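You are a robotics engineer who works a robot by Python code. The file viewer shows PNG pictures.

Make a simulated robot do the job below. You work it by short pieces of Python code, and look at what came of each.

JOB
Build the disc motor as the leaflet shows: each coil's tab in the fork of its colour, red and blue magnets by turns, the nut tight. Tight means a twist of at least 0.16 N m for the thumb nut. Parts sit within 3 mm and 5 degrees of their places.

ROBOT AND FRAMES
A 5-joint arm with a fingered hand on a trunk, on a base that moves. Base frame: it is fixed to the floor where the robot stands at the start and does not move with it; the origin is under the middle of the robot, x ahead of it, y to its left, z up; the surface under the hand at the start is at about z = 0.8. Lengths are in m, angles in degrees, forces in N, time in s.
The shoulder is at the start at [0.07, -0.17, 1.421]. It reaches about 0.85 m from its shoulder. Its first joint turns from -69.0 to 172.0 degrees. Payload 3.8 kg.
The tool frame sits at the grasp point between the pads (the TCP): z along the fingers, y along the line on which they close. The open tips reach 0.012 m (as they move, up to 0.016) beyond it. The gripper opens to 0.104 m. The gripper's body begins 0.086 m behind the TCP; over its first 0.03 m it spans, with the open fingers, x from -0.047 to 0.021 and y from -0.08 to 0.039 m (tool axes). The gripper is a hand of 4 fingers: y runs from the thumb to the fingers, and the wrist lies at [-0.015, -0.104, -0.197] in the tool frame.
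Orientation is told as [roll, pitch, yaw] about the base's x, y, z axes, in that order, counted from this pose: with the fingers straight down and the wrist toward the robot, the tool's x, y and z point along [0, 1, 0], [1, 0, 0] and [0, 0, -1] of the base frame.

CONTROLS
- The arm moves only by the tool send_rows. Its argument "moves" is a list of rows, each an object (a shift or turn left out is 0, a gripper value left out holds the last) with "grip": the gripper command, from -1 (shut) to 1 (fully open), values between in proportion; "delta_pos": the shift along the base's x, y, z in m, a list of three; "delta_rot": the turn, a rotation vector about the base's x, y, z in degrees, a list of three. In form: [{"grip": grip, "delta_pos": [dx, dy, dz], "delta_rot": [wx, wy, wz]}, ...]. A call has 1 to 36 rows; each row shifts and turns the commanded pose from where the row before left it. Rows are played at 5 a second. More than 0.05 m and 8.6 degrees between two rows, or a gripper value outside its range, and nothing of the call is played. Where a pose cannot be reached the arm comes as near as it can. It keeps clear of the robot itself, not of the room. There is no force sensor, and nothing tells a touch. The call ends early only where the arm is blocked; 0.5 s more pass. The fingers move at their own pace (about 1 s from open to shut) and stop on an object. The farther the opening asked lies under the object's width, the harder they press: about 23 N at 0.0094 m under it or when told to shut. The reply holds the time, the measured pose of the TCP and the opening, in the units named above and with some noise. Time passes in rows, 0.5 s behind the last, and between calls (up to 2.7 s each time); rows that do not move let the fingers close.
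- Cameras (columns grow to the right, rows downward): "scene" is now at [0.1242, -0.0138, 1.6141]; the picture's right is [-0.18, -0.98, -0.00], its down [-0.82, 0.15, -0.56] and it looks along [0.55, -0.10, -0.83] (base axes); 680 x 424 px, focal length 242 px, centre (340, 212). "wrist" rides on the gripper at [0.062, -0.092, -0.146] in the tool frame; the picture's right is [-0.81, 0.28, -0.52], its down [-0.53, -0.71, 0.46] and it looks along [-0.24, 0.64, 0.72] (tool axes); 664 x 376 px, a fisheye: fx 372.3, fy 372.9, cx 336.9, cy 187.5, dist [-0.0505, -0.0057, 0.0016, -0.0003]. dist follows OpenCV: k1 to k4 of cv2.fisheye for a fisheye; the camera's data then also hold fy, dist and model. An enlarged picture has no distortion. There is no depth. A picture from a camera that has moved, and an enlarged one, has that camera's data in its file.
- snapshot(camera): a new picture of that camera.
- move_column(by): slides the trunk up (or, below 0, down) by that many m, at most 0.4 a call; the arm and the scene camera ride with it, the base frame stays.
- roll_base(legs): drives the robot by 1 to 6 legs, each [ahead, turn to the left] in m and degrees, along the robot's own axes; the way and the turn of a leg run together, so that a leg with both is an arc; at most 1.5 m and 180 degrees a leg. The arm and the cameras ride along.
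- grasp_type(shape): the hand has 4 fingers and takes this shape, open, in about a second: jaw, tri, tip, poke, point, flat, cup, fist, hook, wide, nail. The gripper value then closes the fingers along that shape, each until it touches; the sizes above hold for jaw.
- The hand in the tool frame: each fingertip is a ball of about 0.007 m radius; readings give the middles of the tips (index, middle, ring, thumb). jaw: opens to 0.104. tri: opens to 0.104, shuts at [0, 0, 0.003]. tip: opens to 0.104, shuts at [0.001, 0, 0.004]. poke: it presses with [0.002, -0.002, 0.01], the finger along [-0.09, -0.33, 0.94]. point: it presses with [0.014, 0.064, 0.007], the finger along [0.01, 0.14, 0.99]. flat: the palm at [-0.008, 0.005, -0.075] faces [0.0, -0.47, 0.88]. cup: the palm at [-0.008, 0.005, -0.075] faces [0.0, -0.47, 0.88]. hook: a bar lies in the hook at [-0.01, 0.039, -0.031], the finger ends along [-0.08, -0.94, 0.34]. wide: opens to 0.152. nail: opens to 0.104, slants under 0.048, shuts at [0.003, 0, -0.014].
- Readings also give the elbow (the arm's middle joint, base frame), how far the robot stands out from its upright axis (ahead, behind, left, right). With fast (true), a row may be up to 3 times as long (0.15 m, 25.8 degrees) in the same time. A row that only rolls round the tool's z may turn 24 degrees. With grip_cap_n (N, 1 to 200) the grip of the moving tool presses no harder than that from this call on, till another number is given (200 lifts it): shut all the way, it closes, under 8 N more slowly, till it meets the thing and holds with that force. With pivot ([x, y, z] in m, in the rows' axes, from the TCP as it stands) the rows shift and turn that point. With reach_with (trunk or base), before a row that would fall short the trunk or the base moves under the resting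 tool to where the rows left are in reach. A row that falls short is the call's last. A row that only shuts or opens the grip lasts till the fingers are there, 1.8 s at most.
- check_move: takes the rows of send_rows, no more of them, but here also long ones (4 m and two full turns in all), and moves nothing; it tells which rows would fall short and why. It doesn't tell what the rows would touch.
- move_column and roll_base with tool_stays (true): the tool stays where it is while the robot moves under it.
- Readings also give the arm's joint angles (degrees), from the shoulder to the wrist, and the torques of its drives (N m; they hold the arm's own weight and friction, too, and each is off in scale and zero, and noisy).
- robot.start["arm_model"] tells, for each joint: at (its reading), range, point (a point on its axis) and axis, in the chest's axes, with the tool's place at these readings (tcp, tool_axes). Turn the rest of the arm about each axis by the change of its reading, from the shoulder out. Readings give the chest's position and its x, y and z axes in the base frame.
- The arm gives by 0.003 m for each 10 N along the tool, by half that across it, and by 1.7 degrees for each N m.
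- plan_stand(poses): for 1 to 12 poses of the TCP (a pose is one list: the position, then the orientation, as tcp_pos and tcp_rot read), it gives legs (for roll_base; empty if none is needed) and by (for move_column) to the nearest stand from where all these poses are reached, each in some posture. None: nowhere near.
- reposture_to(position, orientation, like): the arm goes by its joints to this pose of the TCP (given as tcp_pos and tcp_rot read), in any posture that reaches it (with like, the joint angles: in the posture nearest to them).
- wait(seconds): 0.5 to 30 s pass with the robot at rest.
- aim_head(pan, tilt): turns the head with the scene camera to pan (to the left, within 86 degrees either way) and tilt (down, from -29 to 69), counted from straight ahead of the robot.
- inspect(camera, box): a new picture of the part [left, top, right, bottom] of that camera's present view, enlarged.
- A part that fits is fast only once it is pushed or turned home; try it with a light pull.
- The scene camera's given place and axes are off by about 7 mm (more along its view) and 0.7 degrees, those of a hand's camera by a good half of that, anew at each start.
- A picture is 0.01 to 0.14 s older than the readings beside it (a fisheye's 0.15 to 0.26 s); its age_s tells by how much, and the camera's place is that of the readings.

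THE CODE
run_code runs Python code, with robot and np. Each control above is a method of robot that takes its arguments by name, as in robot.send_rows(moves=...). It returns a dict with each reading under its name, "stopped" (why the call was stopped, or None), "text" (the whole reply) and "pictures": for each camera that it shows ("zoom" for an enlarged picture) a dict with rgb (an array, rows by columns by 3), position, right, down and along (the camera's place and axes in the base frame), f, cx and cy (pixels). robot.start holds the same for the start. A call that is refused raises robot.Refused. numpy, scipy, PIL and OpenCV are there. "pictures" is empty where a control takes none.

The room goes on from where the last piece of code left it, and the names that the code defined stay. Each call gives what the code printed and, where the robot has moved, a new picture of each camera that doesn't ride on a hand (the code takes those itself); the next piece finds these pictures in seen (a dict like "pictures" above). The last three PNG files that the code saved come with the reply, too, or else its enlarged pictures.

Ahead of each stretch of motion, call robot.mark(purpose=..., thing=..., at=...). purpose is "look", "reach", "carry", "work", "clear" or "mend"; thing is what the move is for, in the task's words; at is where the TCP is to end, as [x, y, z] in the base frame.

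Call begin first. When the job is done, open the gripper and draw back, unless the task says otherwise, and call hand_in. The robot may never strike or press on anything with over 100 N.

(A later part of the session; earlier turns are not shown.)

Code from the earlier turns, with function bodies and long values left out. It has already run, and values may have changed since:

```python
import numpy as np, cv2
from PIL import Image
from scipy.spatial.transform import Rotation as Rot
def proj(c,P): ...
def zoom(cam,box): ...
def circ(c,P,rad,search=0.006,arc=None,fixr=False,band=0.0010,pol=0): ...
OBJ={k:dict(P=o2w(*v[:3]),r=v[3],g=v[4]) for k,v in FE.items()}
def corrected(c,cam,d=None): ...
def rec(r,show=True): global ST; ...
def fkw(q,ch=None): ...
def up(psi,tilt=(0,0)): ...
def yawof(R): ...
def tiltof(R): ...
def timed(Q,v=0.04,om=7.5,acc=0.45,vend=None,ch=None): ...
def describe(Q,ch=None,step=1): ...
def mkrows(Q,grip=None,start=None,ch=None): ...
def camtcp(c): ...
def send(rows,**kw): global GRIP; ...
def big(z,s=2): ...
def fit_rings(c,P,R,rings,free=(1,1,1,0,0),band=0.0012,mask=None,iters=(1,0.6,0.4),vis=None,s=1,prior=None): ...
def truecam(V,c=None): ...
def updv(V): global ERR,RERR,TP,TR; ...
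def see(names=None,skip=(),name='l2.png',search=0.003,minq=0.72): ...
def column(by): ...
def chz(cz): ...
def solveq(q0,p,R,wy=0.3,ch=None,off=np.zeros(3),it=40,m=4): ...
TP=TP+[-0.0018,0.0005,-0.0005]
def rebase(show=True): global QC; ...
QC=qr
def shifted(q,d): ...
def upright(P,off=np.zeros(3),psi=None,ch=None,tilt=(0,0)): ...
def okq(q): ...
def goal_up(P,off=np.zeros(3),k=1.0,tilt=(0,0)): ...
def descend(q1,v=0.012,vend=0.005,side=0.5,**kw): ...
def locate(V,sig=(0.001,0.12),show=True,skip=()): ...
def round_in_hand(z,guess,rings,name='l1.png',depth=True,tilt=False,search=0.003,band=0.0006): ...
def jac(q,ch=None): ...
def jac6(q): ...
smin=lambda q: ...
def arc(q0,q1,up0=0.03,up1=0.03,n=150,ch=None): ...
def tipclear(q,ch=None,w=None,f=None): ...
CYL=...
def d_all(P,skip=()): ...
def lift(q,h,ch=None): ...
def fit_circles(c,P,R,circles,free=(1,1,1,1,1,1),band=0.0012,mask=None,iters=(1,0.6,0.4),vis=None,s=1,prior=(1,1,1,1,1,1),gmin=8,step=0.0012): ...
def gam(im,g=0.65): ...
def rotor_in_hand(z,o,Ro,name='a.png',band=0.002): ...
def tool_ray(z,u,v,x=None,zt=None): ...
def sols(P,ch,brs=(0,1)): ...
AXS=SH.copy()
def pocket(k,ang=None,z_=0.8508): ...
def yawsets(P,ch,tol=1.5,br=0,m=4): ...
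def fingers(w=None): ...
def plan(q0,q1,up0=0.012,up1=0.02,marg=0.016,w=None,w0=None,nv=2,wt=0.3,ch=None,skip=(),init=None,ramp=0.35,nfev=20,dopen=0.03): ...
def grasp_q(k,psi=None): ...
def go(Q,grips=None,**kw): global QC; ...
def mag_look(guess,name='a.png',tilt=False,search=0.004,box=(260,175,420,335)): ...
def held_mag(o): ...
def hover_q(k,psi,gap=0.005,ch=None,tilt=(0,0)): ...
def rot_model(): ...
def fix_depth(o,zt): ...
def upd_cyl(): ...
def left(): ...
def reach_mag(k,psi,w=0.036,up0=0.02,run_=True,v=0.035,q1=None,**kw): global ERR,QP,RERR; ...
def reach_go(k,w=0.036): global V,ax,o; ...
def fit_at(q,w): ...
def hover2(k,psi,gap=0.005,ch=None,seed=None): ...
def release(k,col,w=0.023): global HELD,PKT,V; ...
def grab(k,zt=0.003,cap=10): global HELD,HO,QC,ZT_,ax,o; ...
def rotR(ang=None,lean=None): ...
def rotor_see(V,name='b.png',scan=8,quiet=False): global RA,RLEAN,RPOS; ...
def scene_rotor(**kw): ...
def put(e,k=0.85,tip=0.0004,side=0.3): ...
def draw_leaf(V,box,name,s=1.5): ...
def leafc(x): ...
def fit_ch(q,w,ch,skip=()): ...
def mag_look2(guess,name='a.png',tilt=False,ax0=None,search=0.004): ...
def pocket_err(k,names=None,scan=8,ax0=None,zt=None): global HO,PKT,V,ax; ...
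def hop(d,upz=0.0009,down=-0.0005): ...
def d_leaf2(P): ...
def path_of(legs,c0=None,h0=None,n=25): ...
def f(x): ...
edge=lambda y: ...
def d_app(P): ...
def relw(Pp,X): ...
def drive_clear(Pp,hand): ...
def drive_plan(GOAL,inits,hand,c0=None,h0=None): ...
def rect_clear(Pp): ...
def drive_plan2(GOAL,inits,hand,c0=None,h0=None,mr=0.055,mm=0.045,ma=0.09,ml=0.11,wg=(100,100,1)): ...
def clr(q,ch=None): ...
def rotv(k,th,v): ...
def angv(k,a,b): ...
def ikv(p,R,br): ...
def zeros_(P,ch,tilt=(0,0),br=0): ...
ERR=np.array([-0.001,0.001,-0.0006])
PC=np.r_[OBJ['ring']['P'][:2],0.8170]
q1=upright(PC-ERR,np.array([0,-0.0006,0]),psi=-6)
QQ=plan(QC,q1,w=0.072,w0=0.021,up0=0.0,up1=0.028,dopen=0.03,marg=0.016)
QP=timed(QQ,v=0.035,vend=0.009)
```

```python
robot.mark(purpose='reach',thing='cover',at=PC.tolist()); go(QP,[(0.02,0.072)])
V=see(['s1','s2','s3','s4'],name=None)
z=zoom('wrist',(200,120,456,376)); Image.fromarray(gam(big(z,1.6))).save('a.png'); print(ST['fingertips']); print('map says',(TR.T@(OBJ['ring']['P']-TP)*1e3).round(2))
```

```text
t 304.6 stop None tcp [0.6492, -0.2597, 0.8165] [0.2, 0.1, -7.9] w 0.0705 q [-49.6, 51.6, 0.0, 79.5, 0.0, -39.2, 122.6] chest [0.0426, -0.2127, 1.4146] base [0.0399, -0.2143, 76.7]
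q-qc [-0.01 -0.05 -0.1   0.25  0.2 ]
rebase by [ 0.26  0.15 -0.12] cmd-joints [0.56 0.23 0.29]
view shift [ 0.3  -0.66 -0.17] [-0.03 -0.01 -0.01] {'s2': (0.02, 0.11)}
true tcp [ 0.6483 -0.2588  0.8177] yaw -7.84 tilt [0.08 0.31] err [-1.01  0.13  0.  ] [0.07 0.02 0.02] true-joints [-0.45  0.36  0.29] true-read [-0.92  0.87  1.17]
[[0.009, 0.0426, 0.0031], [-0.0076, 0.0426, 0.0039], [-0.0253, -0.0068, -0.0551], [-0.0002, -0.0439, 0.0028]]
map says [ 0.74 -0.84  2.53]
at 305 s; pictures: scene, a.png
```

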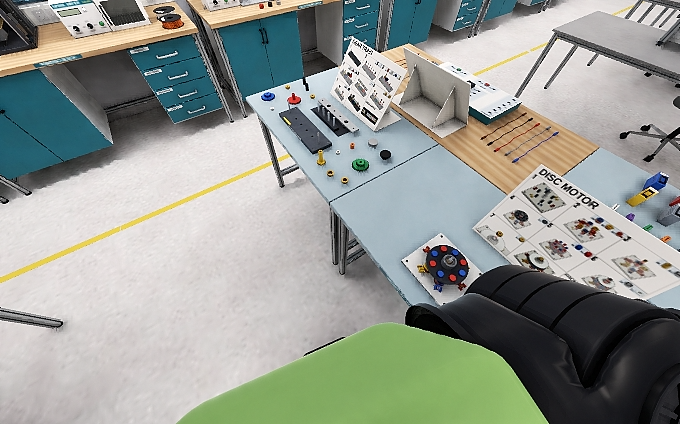

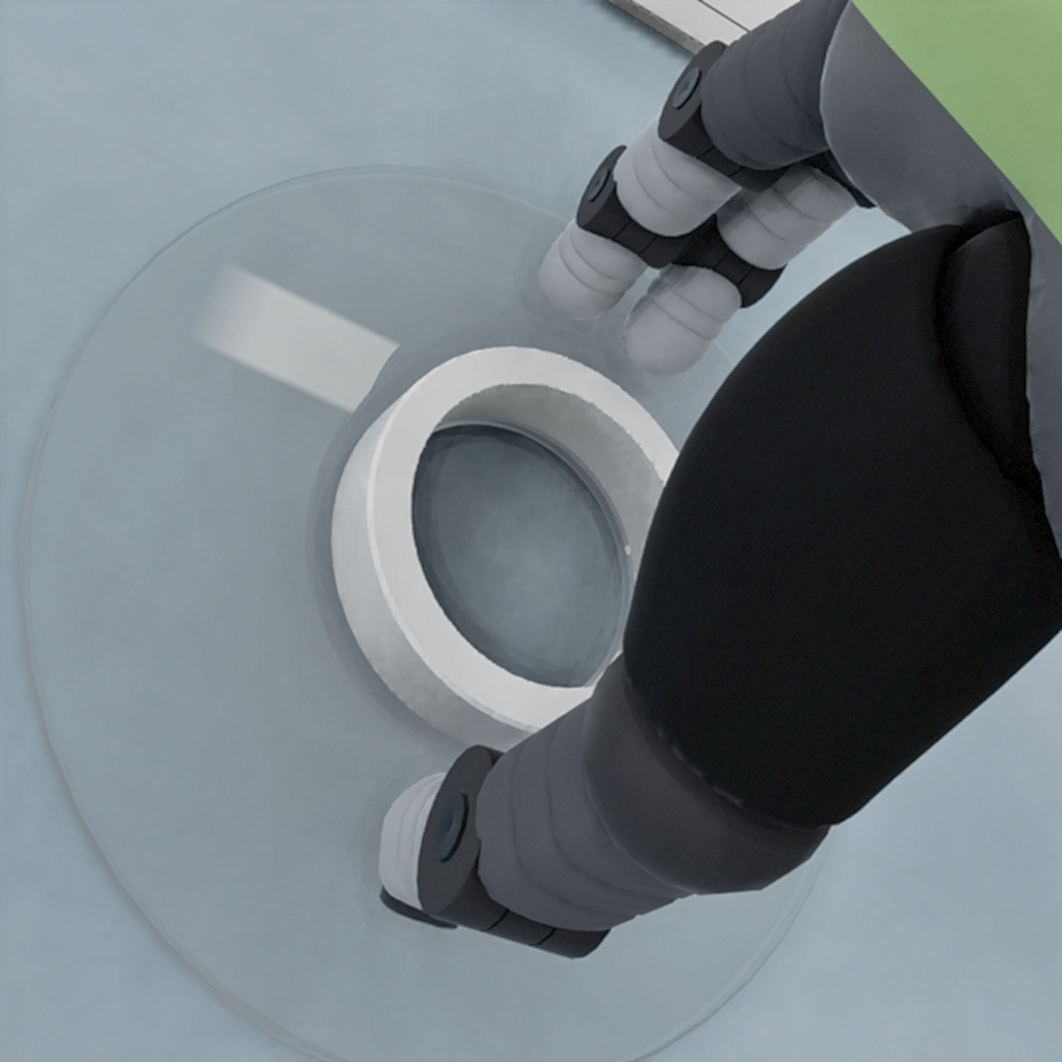

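```python
z=zoom('wrist',(250,170,420,340)); c=truecam(V,z); P=OBJ['ring']['P']
P1,r1,inl,_,_=circ(c,P,0.0214,0.003,band=0.0008); print(((P1-P)*1e3).round(2),r1,inl)
P=P1
for nm,rr,hh,side in (('out far',0.027,-0.0005,(110,250)),('out near',0.027,-0.0005,(-60,40)),('bot near',0.027,-0.015,(-60,40)),('inbot far',0.0214,-0.015,(110,250))):
    for dr in (0,):
        _,_,info=fit_rings(c,P,np.eye(3),[(rr+dr,hh,side)],(1,0,0,0,0),band=0.0015,prior=(1e-7,1,1,1,1),iters=(1,)); print(nm,info)
vis=gam(big(z,1.6)); t=np.linspace(0,2*np.pi,120)
for r__,h__,col in ((0.0214,0,(0,255,0)),(0.027,-0.0005,(255,0,0)),(0.027,-0.015,(0,0,255)),(0.0214,-0.015,(255,255,0))):
    for u,v in proj(c,P+r__*np.stack([np.cos(t),np.sin(t),0*t],1)+[0,0,h__])*1.6: cv2.circle(vis,(int(u),int(v)),1,col,-1)
Image.fromarray(vis).save('a.png'); print(TR.T@(P-TP)*1e3)
```

```text
[ 0.09 -0.57  0.  ] 0.021599412929564837 0.8222222222222222
out far [(0, 0.48)]
out near [(0, 0.58)]
bot near [(4, -0.55)]
inbot far [(1, 0.75)]
[ 0.19502826 -0.67785894  2.52468892]
at 305 s; pictures: a.png
```

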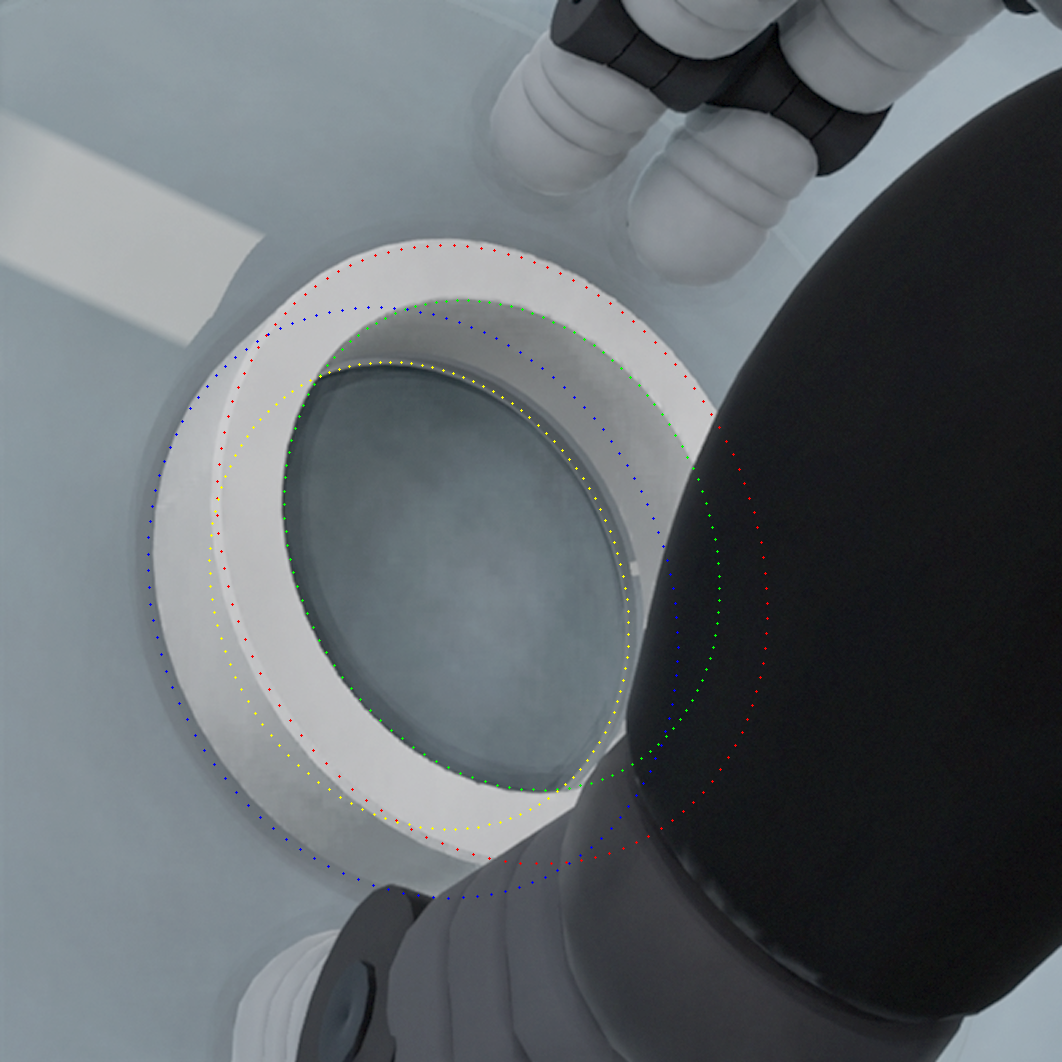

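```python
COV=[(0.02155,0,(40,330)),(0.0275,-0.0005,(110,250)),(0.0275,-0.0138,(-60,40))]
def cov_look(guess,ax0=None,tilt=True,name='a.png',box=(250,170,420,340)):
    z=zoom('wrist',box); c=corrected(z,'wrist'); p,R=camtcp(z); P=p+R@guess; vis=gam(big(z,1.6)); zz=np.array([0,0,1.]) if ax0 is None else R@ax0; Rg=Rot.from_rotvec(np.cross([0,0,1.],zz)).as_matrix()
    P1,r_,inl,_,_=circ(c,P,0.02155,0.003,band=0.0008)
    P2,R2,info=fit_rings(c,P1,Rg,COV,(1,1,1,tilt,tilt),band=0.0009,vis=vis,s=1.6,prior=(1,1,0.001,0.05,0.05))
    if name: Image.fromarray(vis).save(name)
    o=R.T@(P2-p); ax=R.T@R2[:,2]; print('in tool',(o*1e3).round(2),'axis',np.degrees(ax[:2]).round(2),info); return o,ax
o,ax=cov_look(np.array([0.0002,-0.0007,0.0025]))
q=solveq(QC,fkw(QC)[0]+[0,0,-0.0012],fkw(QC)[1])[0]; rows=mkrows([QC,q])+[{'grip':-1}]; send(rows,grip_cap_n=12); QC=q; rebase(); print(ST['fingertips'])
o,ax=cov_look(o-[0,0,0.001])
```

```text
in tool [-0.4   0.89  4.63] axis [ 1.14 -0.62] [(40, -0.02), (17, 0.05), (23, -0.03)]
t 306.1 stop None tcp [0.6504, -0.2592, 0.8157] [0.2, 0.0, -7.9] w 0.0514 q [-49.3, 51.5, 0.0, 79.2, 0.0, -39.1, 122.3] chest [0.0425, -0.2127, 1.4146] base [0.0399, -0.2143, 76.7]
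rebase by [ 0.08  0.05 -0.19] cmd-joints [-0.4  -0.3  -0.59]
[[0.0086, 0.0314, 0.0039], [-0.0089, 0.0284, 0.0038], [-0.0253, -0.0068, -0.0551], [0.0003, -0.0383, 0.0036]]
in tool [-0.65 -0.41  3.65] axis [ 1.2 -0.6] [(40, -0.02), (17, 0.02), (21, -0.05)]
at 306 s; pictures: scene, a.png
```

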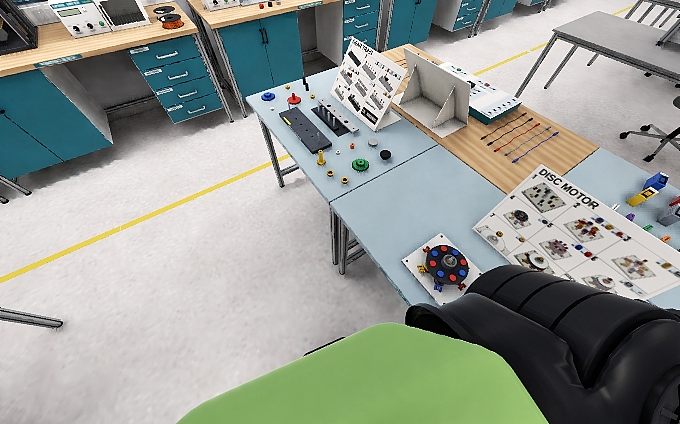

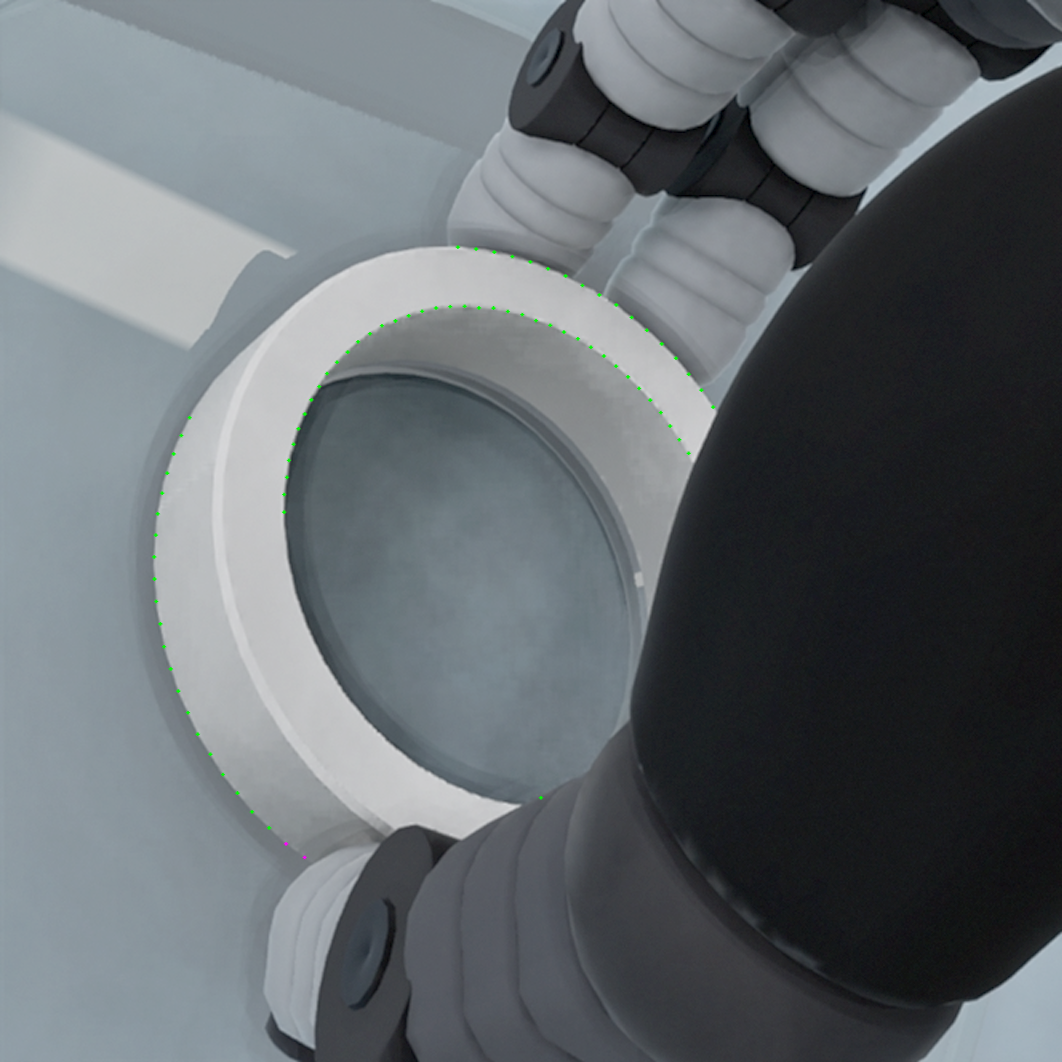

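```python
V=see(['s1','s2','s3','s4'],name=None)
z=zoom('wrist',(250,170,420,340)); c=truecam(V,z); P=OBJ['ring']['P'].copy()
P2,_,info=fit_rings(c,P+[0.0,-0.0005,0],np.eye(3),[(0.0215,0,0)],(1,1,1,0,0),band=0.0015); print(((P2-P)*1e3).round(2),info,(TR.T@(P2-TP)*1e3).round(2))
for r_in in (0.0214,0.0215):
    P3,R3,info=fit_rings(c,P2,np.eye(3),[(r_in,0,0)],(1,1,1,1,1),band=0.001); print(r_in,((P3-P)*1e3).round(2),np.degrees(R3[:2,2]).round(2),info)
def resid(rr,hh,side): return fit_rings(c,P2,np.eye(3),[(rr,hh,side)],(1,0,0,0,0),band=0.0012,prior=(1e-7,1,1,1,1),iters=(1,))[2]
for rr in (0.0274,0.0275): print(rr,[resid(rr,hh,s_) for hh,s_ in ((-0.0005,(100,140)),(-0.0005,(150,190)),(-0.0005,(200,250)),(-0.0138,(-60,-20)),(-0.0138,(-20,30)))])
```

```text
view shift [0.84 0.53 0.38] [ 0.02 -0.03  0.  ] {'s2': (0.02, 0.11)}
true tcp [ 0.6491 -0.2588  0.8165] yaw -7.82 tilt [-0.02  0.27] err [-0.24  0.08  0.18] [ 0.07 -0.09  0.01] true-joints [-0.65 -0.22 -0.41] true-read [-1.31  0.36  0.81]
[-0.89 -0.24  0.67] [(59, -0.01)] [ 0.29 -2.49  0.7 ]
0.0214 [-1.54  0.29  1.87] [ 0.3  -0.15] [(60, 0.0)]
0.0215 [-1.05 -0.12  0.98] [ 0.15 -0.16] [(61, -0.0)]
0.0274 [[(1, 0.16)], [(1, 0.12)], [(13, 0.09)], [(0, -0.47)], [(0, -0.65)]]
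0.0275 [[(1, 0.09)], [(1, 0.06)], [(13, -0.01)], [(0, -0.57)], [(0, -0.75)]]
at 306 s; pictures: 2408_zoom.png, 2409_zoom.png
```

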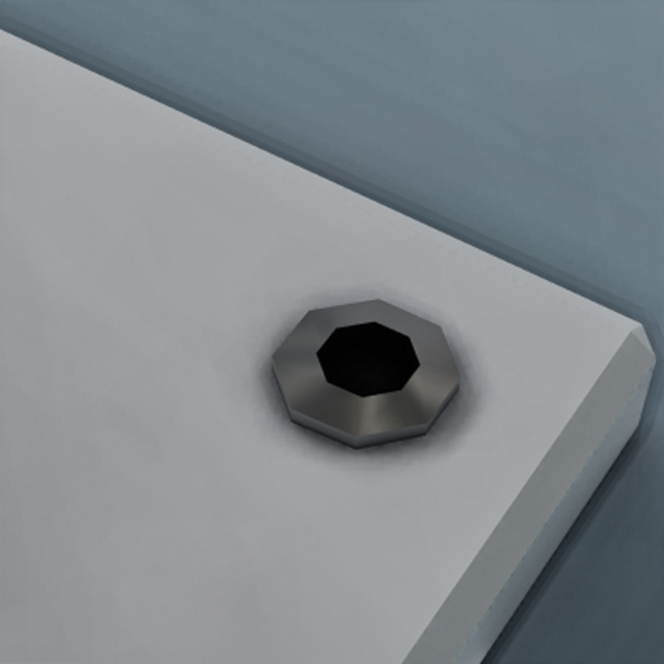

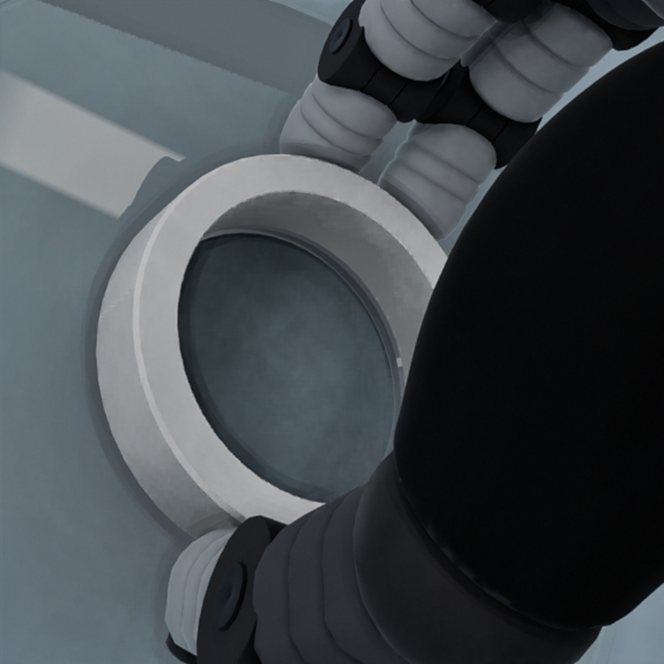

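```python
COV=[(0.0215,0,0),(0.0275,-0.0005,(200,250)),(0.0275,-0.0127,(-60,30))]
o,ax=cov_look(np.array([0.0003,-0.0025,0.0007])); HO=o.copy(); AXH=ax.copy()
HELD=[[HO[0]+r__*np.cos(a),HO[1]+r__*np.sin(a),HO[2]+0.015,0.003] for r__,n__ in ((0.061,28),(0.048,22),(0.036,18),(0.025,14)) for a in np.arange(n__)*2*np.pi/n__]
CYL.pop('ring'); CYL.pop('cover')
ERR=np.array([-0.001,0.001,-0.0005]); PH=np.r_[AXS[:2],0.8762+0.005+0.018]
q1=upright(PH-ERR,HO,psi=29); print(q1.round(0),yawof(fkw(q1)[1]),smin(q1),okq(q1),clr(q1))
QQ=plan(QC,q1,w=0.051,w0=0.051,up0=0.02,up1=0.028,marg=0.016,nv=3); QP=timed(QQ,v=0.03,vend=0.008); describe(QP)
for q in QP:
    p,R=fkw(q); H=np.array(fingers(0.051)+HELD); print(round((d_all(p+ERR+H[:,:3]@R.T)-H[:,3]).min()*1e3),end=' ')
```

```text
in tool [-0.1  -1.78  1.88] axis [ 0.3  -0.66] [(61, 0.01), (13, -0.02), (23, -0.04)]
[-46.  59. 110. -52.  97.] 27.856709750700695 0.24208426594575158 True {'leaf': (0.23, 18), 'app': (0.508, 7), 'leaf2': (0.756, 7)}
costs [np.float64(0.153), np.float64(0.145), np.float64(0.153)]
clear mm [-3 14 17 32 24 25 34 27 15 20 22 18 15 11] min inner 12.0 max tilt 8.1 body [0.11  0.071 0.064]
0 [ 0.649 -0.259  0.816] yaw -7.8 [0.1 0.2] [-49.  51.  79. -39. 122.]
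1 [ 0.649 -0.258  0.824] yaw -7.4 [-0.   0.2] [-51.  53.  81. -40. 124.]
2 [ 0.648 -0.246  0.839] yaw -5.7 [-0.2  0.3] [-54.  56.  85. -42. 127.]
3 [ 0.645 -0.224  0.856] yaw -2.9 [-0.7  0.1] [-56.  60.  91. -45. 128.]
4 [ 0.643 -0.202  0.873] yaw -0.3 [-1.8 -0.4] [-57.  63.  95. -48. 129.]
5 [ 0.643 -0.179  0.89 ] yaw 2.1 [-3.6 -1.3] [-58.  67.  99. -53. 130.]
6 [ 0.641 -0.158  0.908] yaw 4.5 [-5.5 -2.2] [-59.  70. 103. -57. 130.]
7 [ 0.636 -0.135  0.925] yaw 7.1 [-7.1 -2.9] [-59.  73. 107. -61. 130.]
8 [ 0.624 -0.113  0.937] yaw 10.3 [-7.4 -3.1] [-58.  75. 111. -64. 128.]
9 [ 0.607 -0.092  0.944] yaw 14.2 [-6.4 -2.8] [-57.  76. 114. -64. 125.]
10 [ 0.586 -0.076  0.945] yaw 18.9 [-4.3 -1.9] [-55.  74. 116. -63. 120.]
11 [ 0.569 -0.067  0.938] yaw 23.5 [-2.1 -1.1] [-53.  72. 116. -59. 114.]
12 [ 0.561 -0.064  0.927] yaw 26.5 [-0.7 -0.4] [-51.  68. 115. -56. 108.]
13 [ 0.559 -0.063  0.916] yaw 27.6 [-0.3 -0.1] [-49.  64. 113. -54. 103.]
14 [ 0.559 -0.063  0.909] yaw 27.9 [-0.1 -0. ] [-47.  61. 112. -53. 100.]
15 [ 0.559 -0.063  0.904] yaw 27.9 [-0.  0.] [-46.  60. 111. -52.  98.]
16 [ 0.559 -0.063  0.902] yaw 27.9 [-0.  0.] [-46.  59. 110. -52.  97.]
-3 4 16 23 31 21 26 32 19 16 21 18 15 15 12 7 6
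at 306 s; pictures: scene, a.png
```

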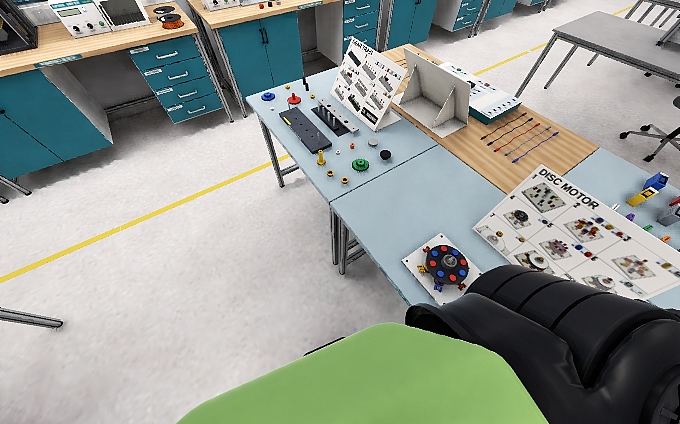

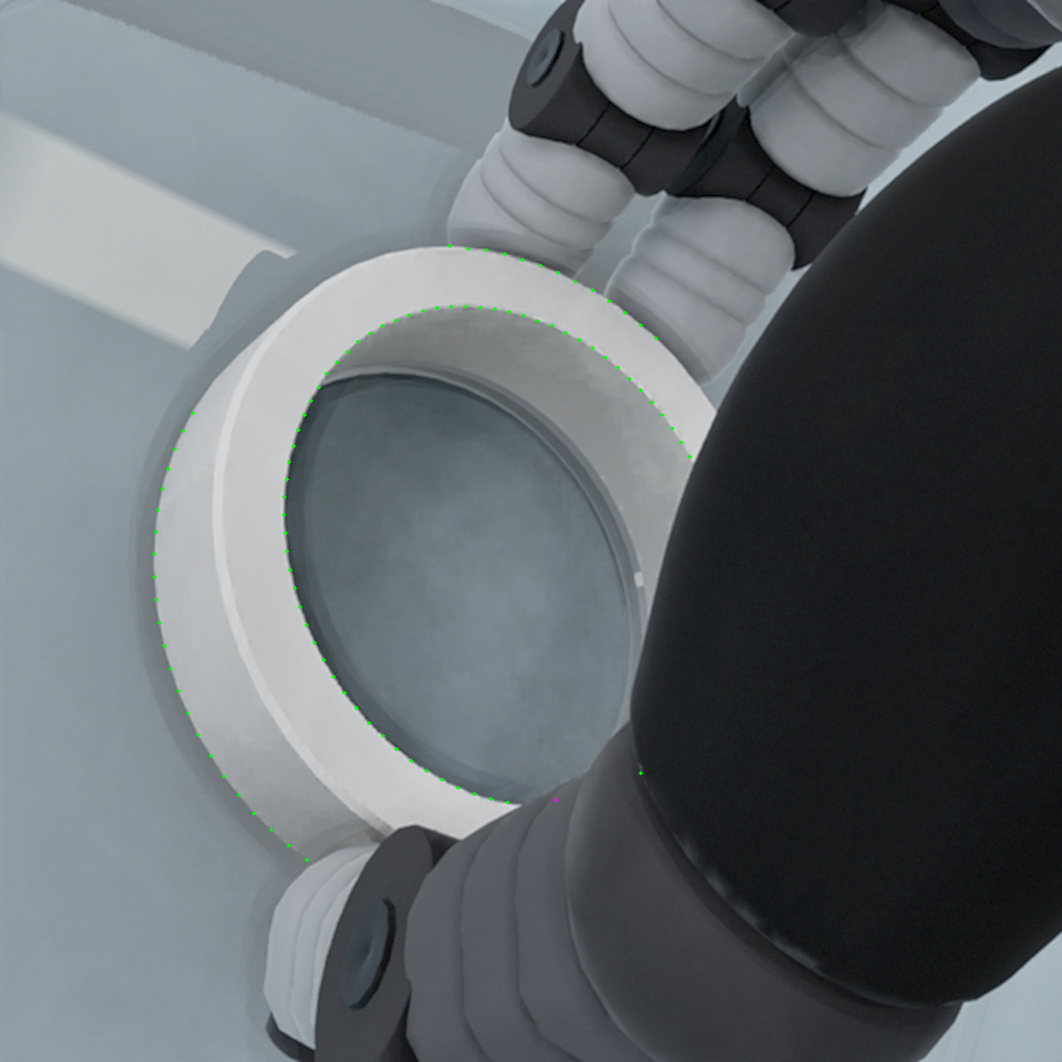

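```python
robot.mark(purpose='carry',thing='cover',at=[float(AXS[0]),float(AXS[1]),0.878]); go(QP); print(ST['fingertips'])
V=see(['s1','s2','s3','s4'],name=None)
o,ax=cov_look(HO,ax0=AXH,name='a.png')
s=robot.snapshot(camera='wrist')['pictures']['wrist']; Image.fromarray(gam(big(s,2))).save('c.png')
print('ring top',(TP+TR@o).round(4),'lean',np.degrees((TR@ax)[:2]).round(2))
```

```text
t 309.7 stop None tcp [0.5585, -0.0619, 0.9015] [-0.2, 0.0, 27.5] w 0.0458 q [-45.2, 58.2, 0.0, 110.4, 0.0, -53.0, 96.4] chest [0.0424, -0.2129, 1.4158] base [0.0399, -0.2143, 76.7]
q-qc [ 0.6  -0.72  0.05 -0.64 -0.74]
rebase by [ 0.02  0.38 -1.02] cmd-joints [ 0.88 -0.67 -0.46]
[[0.0092, 0.0275, 0.0038], [-0.0089, 0.0284, 0.0038], [-0.0244, -0.0049, -0.0658], [0.0002, -0.0351, 0.0033]]
view shift [-0.24 -0.32  0.56] [-0.01 -0.02 -0.01] {'s1': (0.03, 0.05), 's3': (0.03, 0.08)}
true tcp [ 0.5576 -0.0619  0.902 ] yaw 27.55 tilt [-0.12 -0.07] err [-0.78  0.81  0.39] [ 0.08 -0.03 -0.02] true-joints [ 0.09  0.14 -0.06] true-read [-0.95  0.05  0.52]
in tool [-0.07 -1.47  2.04] axis [-0.05 -1.  ] [(60, 0.02), (10, -0.04), (21, -0.03)]
ring top [ 0.5563 -0.0626  0.9   ] lean [-1.   -0.49]
at 310 s; pictures: scene, a.png, c.png
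```

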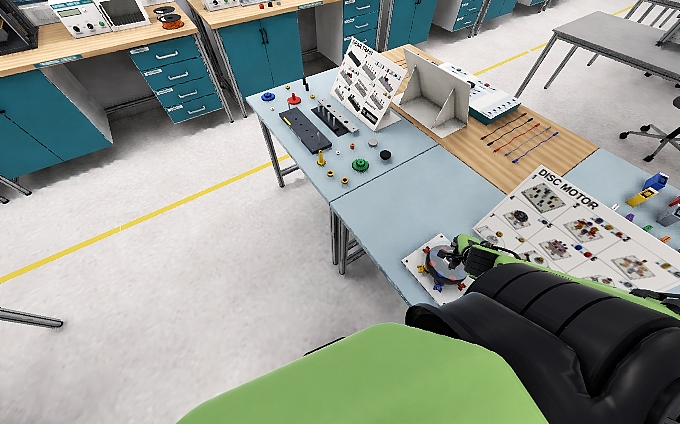

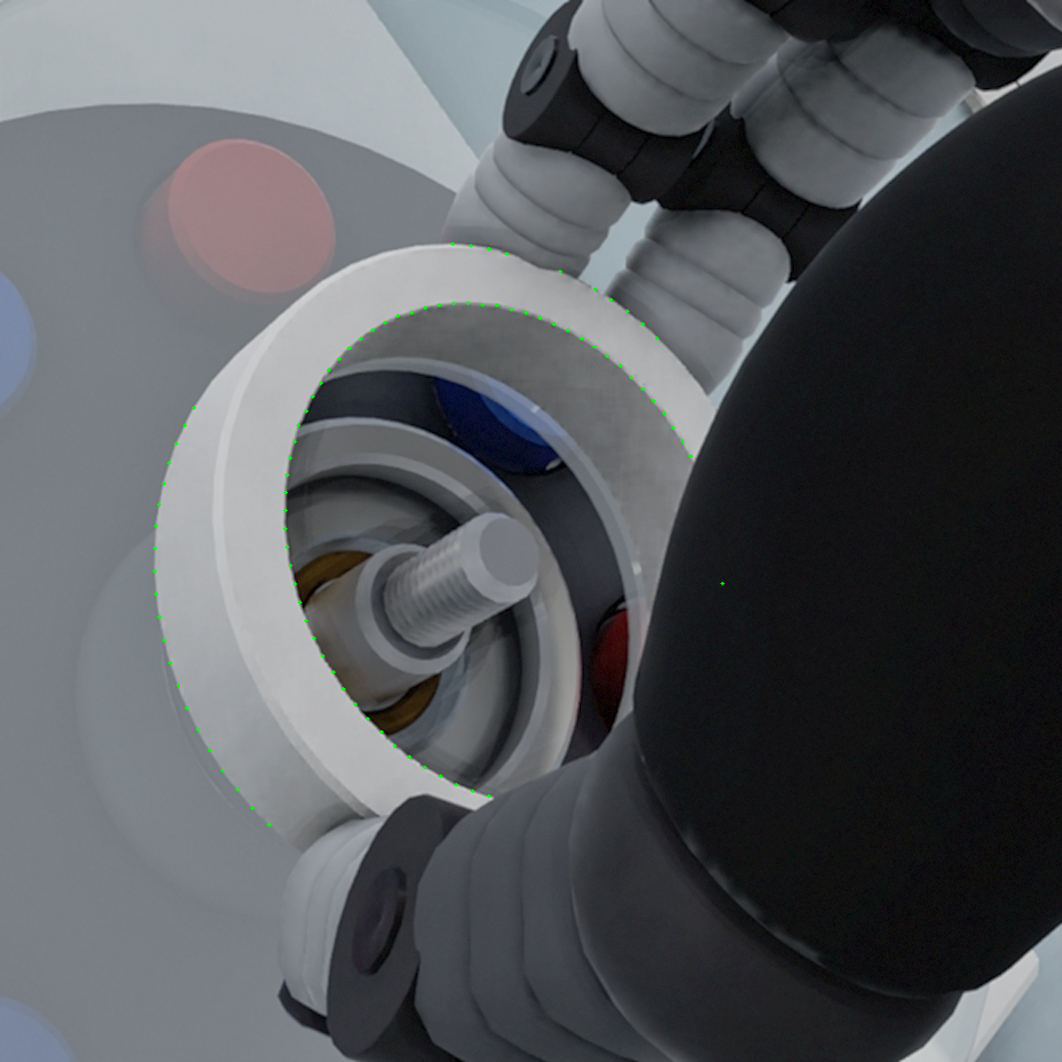

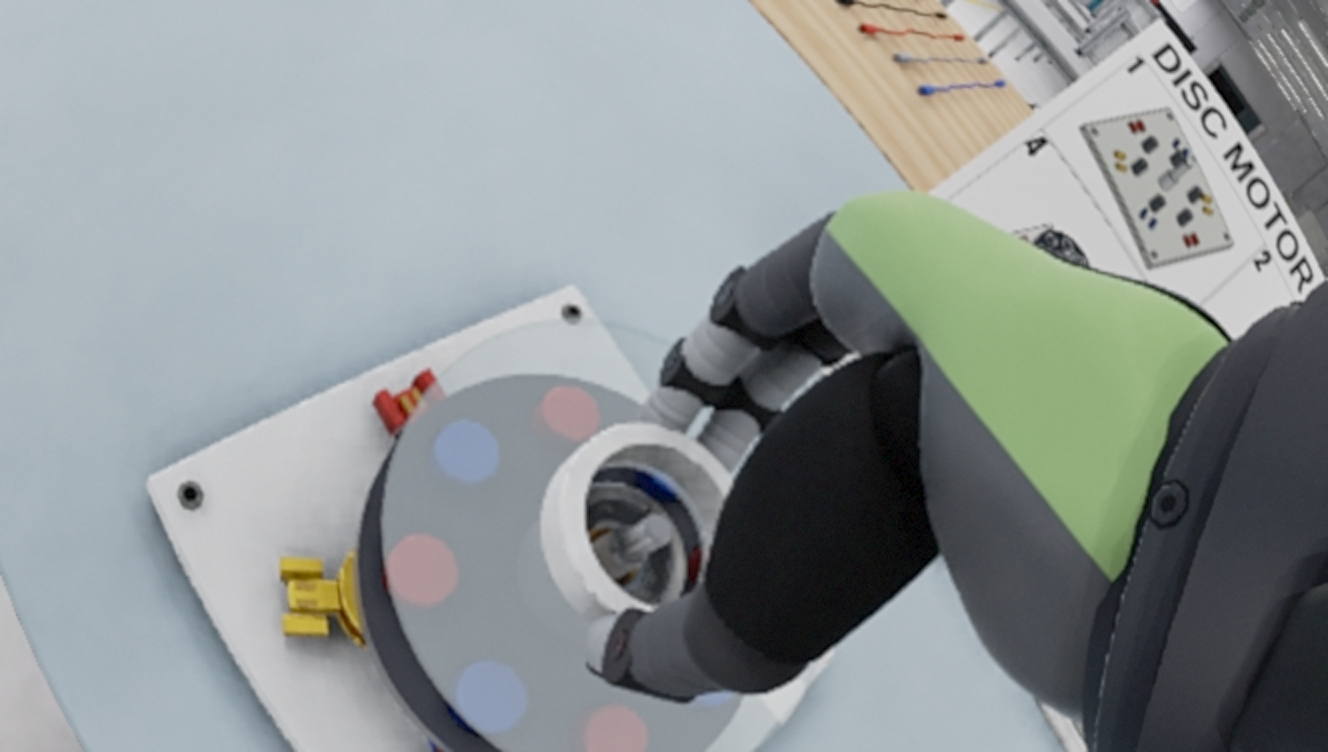

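```python
def cov_hub(Pg,name='a.png'):
    z=zoom('wrist',(270,190,400,320)); c=truecam(V,z); vis=gam(big(z,1.6))
    P1,R1,i1=fit_rings(c,Pg,np.eye(3),[(0.0215,0,0)],(1,1,1,1,1),band=0.0015,vis=vis,s=1.6,prior=(1,1,1,0.05,0.05))
    print('ring top',((P1-np.r_[AXS[:2],0.876])*1e3).round(2),'lean',np.degrees(R1[:2,2]).round(2),i1)
    Ph,_,i2=fit_rings(c,np.r_[AXS[:2],0.8757],np.eye(3),[(0.0206,0,(120,240))],(1,1,0,0,0),band=0.0013,vis=vis,s=1.6); print('hub',((Ph-np.r_[AXS[:2],0.876])*1e3).round(2),i2)
    Ps,_,i3=fit_rings(c,np.r_[AXS[:2],0.899],np.eye(3),[(0.004,-0.001,(110,250))],(1,1,0,0,0),band=0.0012,vis=vis,s=1.6); print('thread',((Ps-np.r_[AXS[:2],0.876])*1e3).round(2),i3)
    t=np.linspace(0,2*np.pi,120); X=np.stack([np.cos(t),np.sin(t),0*t],1)
    for Pc,r__,col in ((P1-R1[:,2]*0.018,0.0215,(255,255,0)),(P1-R1[:,2]*0.014,0.0215,(0,0,255)),(np.r_[AXS[:2],0.875],0.021,(255,0,0))):
        for u,v in proj(c,Pc+r__*X)*1.6: cv2.circle(vis,(int(u),int(v)),1,col,-1)
    Image.fromarray(vis).save(name); return P1,R1,Ph
P1,R1,Ph=cov_hub(TP+TR@o)
P,R=rotor_see(V,scan=2)
```

```text
ring top [-0.73  0.18 25.45] lean [-0.09 -0.32] [(58, -0.0)]
hub [ 0.66 -1.03 -0.3 ] [(30, 0.01)]
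thread [ 0.56  0.54 23.  ] [(18, -0.04)]
rotor off [-0.18 -0.99  0.38] lean [-0.91 -0.05] angle 57.53 [107, 63, 30, 34, 28, 24, 17, 57, 14, 0, 2]
at 310 s; pictures: a.png, b.png
```

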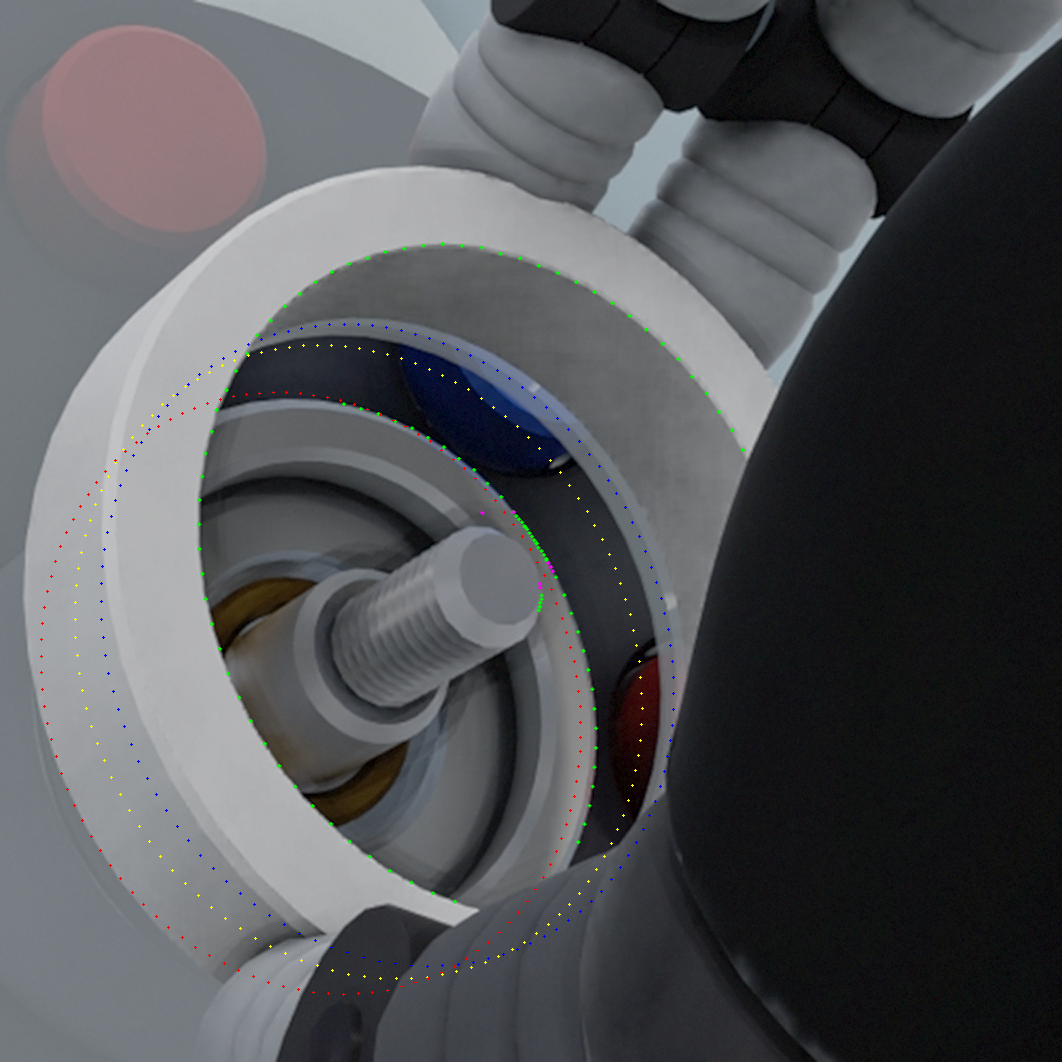

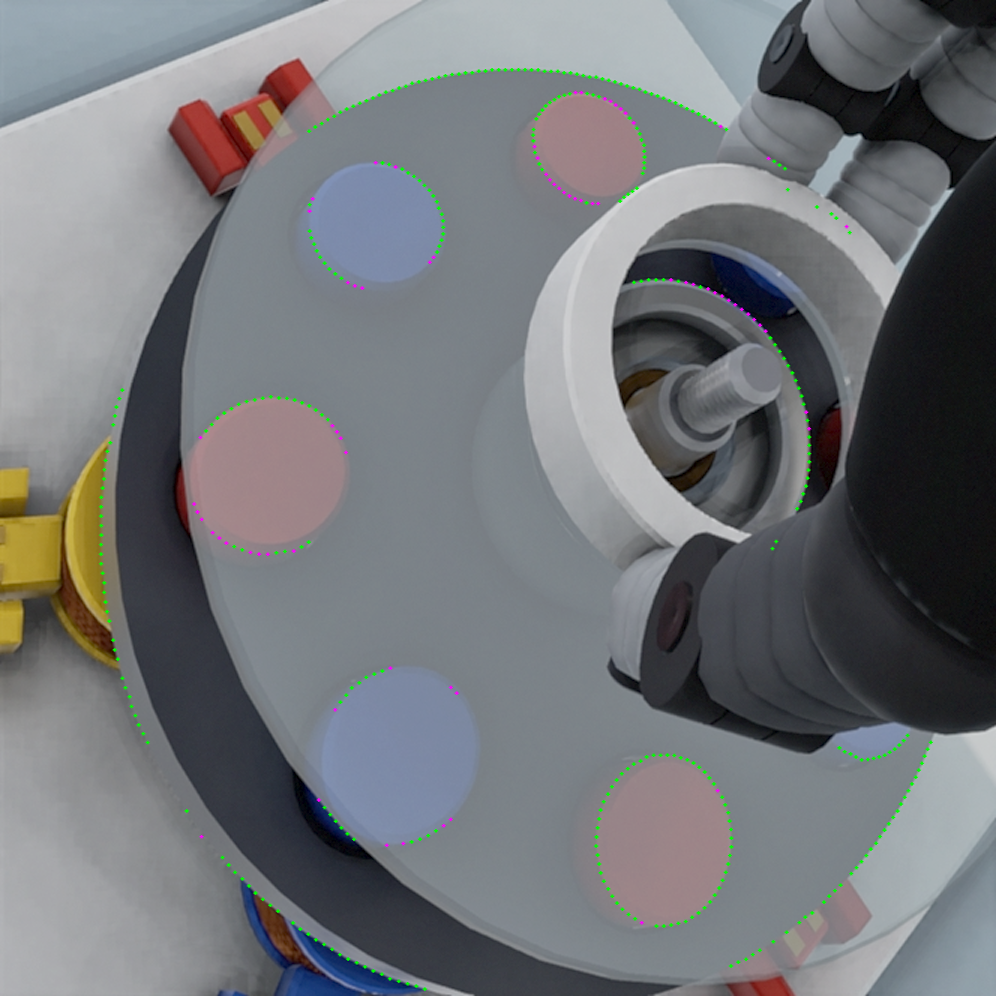

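```python
def shift(d,v=0.004,side=0.4):
    p,R=fkw(QC); q=QC
    for _ in range(3): q,r_=solveq(q,p+np.array(d,float),up(yawof(fkw(q)[1]),tiltof(R)),0.05)
    print('shift',(np.array(d)*1e3).round(2),r_.round(2),'dq',(q-QC).round(1)); descend(q,v=v,vend=0.003,side=side)
shift([0.0002,-0.0009,-0.006])
V=see(['s1','s2','s3','s4'],name=None); P1,R1,Ph=cov_hub(TP+TR@o)
```

```text
shift [ 0.2 -0.9 -6. ] [-0.    0.   -0.   -0.   -0.    0.14] dq [ 1.8 -2.5 -0.9 -1.4 -1.1]
t 311.1 stop None tcp [0.5588, -0.0635, 0.8952] [-0.2, -0.2, 25.3] w 0.0458 q [-43.5, 55.8, 0.0, 109.2, 0.0, -54.1, 95.4] chest [0.0424, -0.213, 1.4157] base [0.0399, -0.2143, 76.7]
q-qc [ 0.04 -0.02 -0.08  0.04 -0.04]
rebase by [-0.07  0.07  0.1 ] cmd-joints [-0.46  0.12  0.28]
view shift [-0.34 -0.22 -0.74] [-0.1  -0.04  0.35] {'s1': (0.15, 0.05), 's3': (0.15, 0.08)}
true tcp [ 0.5579 -0.0622  0.8955] yaw 25.65 tilt [ 0.04 -0.13] err [-0.6   1.39 -0.21] [-0.03  0.1   0.33] true-joints [-1.05  1.5   0.07] true-read [-0.9   1.35  0.25]
ring top [-0.36 -0.06 18.83] lean [ 0.03 -0.23] [(58, -0.01)]
hub [ 0.89 -1.06 -0.3 ] [(30, 0.01)]
thread [ 0.22  0.4  23.  ] [(23, 0.01)]
at 311 s; pictures: scene, a.png
```

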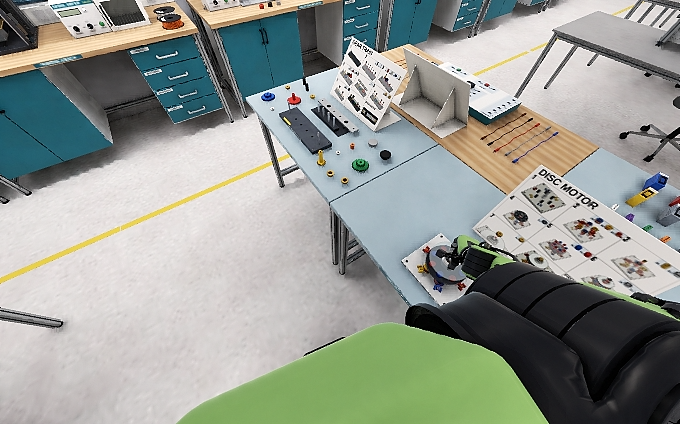

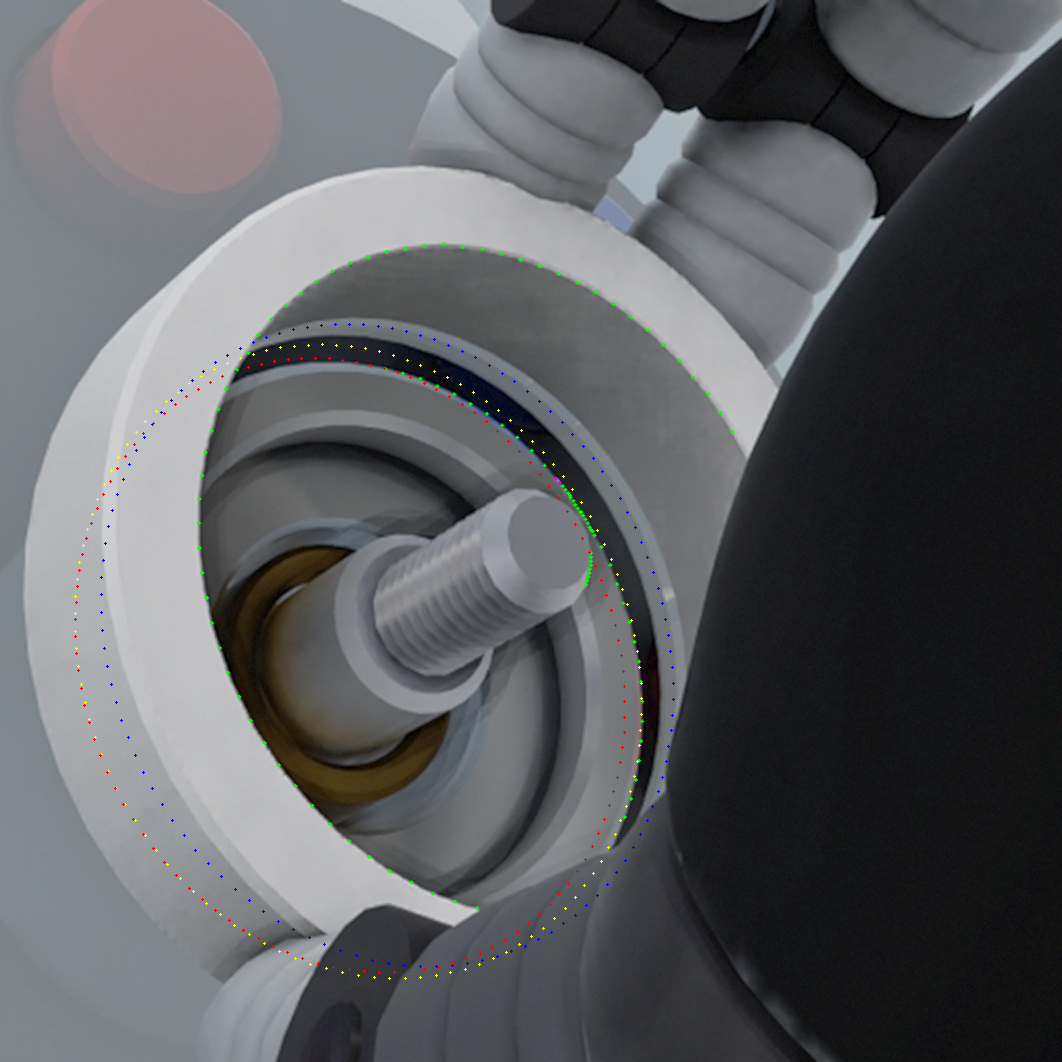

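```python
p,R=fkw(QC); q,r_=solveq(QC,p+[0.0001,-0.0008,-0.0012],R); go(np.array([QC,q]))
V=see(['s1','s2','s3','s4'],name=None); P1,R1,Ph=cov_hub(TP+TR@o)
```

```text
t 311.5 stop None tcp [0.5592, -0.0651, 0.8939] [0.0, -0.1, 25.2] w 0.0458 q [-43.7, 56.0, 0.0, 109.1, 0.0, -53.9, 95.8] chest [0.0424, -0.213, 1.4158] base [0.0399, -0.2143, 76.7]
q-qc [-0.23  0.39  0.01  0.15  0.52]
rebase by [ 0.18 -0.08 -0.21] cmd-joints [-0.89  0.11 -1.  ]
view shift [-0.61  0.38 -0.08] [ 0.02  0.05 -0.03] {'s1': (0.02, 0.05), 's3': (0.03, 0.09)}
true tcp [ 0.5588 -0.0625  0.8951] yaw 25.25 tilt [0.08 0.07] err [0.03 1.94 0.78] [0.11 0.12 0.06] true-joints [-0.86  2.05 -0.22] true-read [-0.42  2.62  1.21]
ring top [ 0.35 -0.33 18.7 ] lean [ 0.26 -0.26] [(58, -0.0)]
hub [ 1.27 -1.34 -0.3 ] [(29, 0.01)]
thread [ 0.58 -1.05 23.  ] [(18, -0.01)]
at 312 s; pictures: scene, a.png
```

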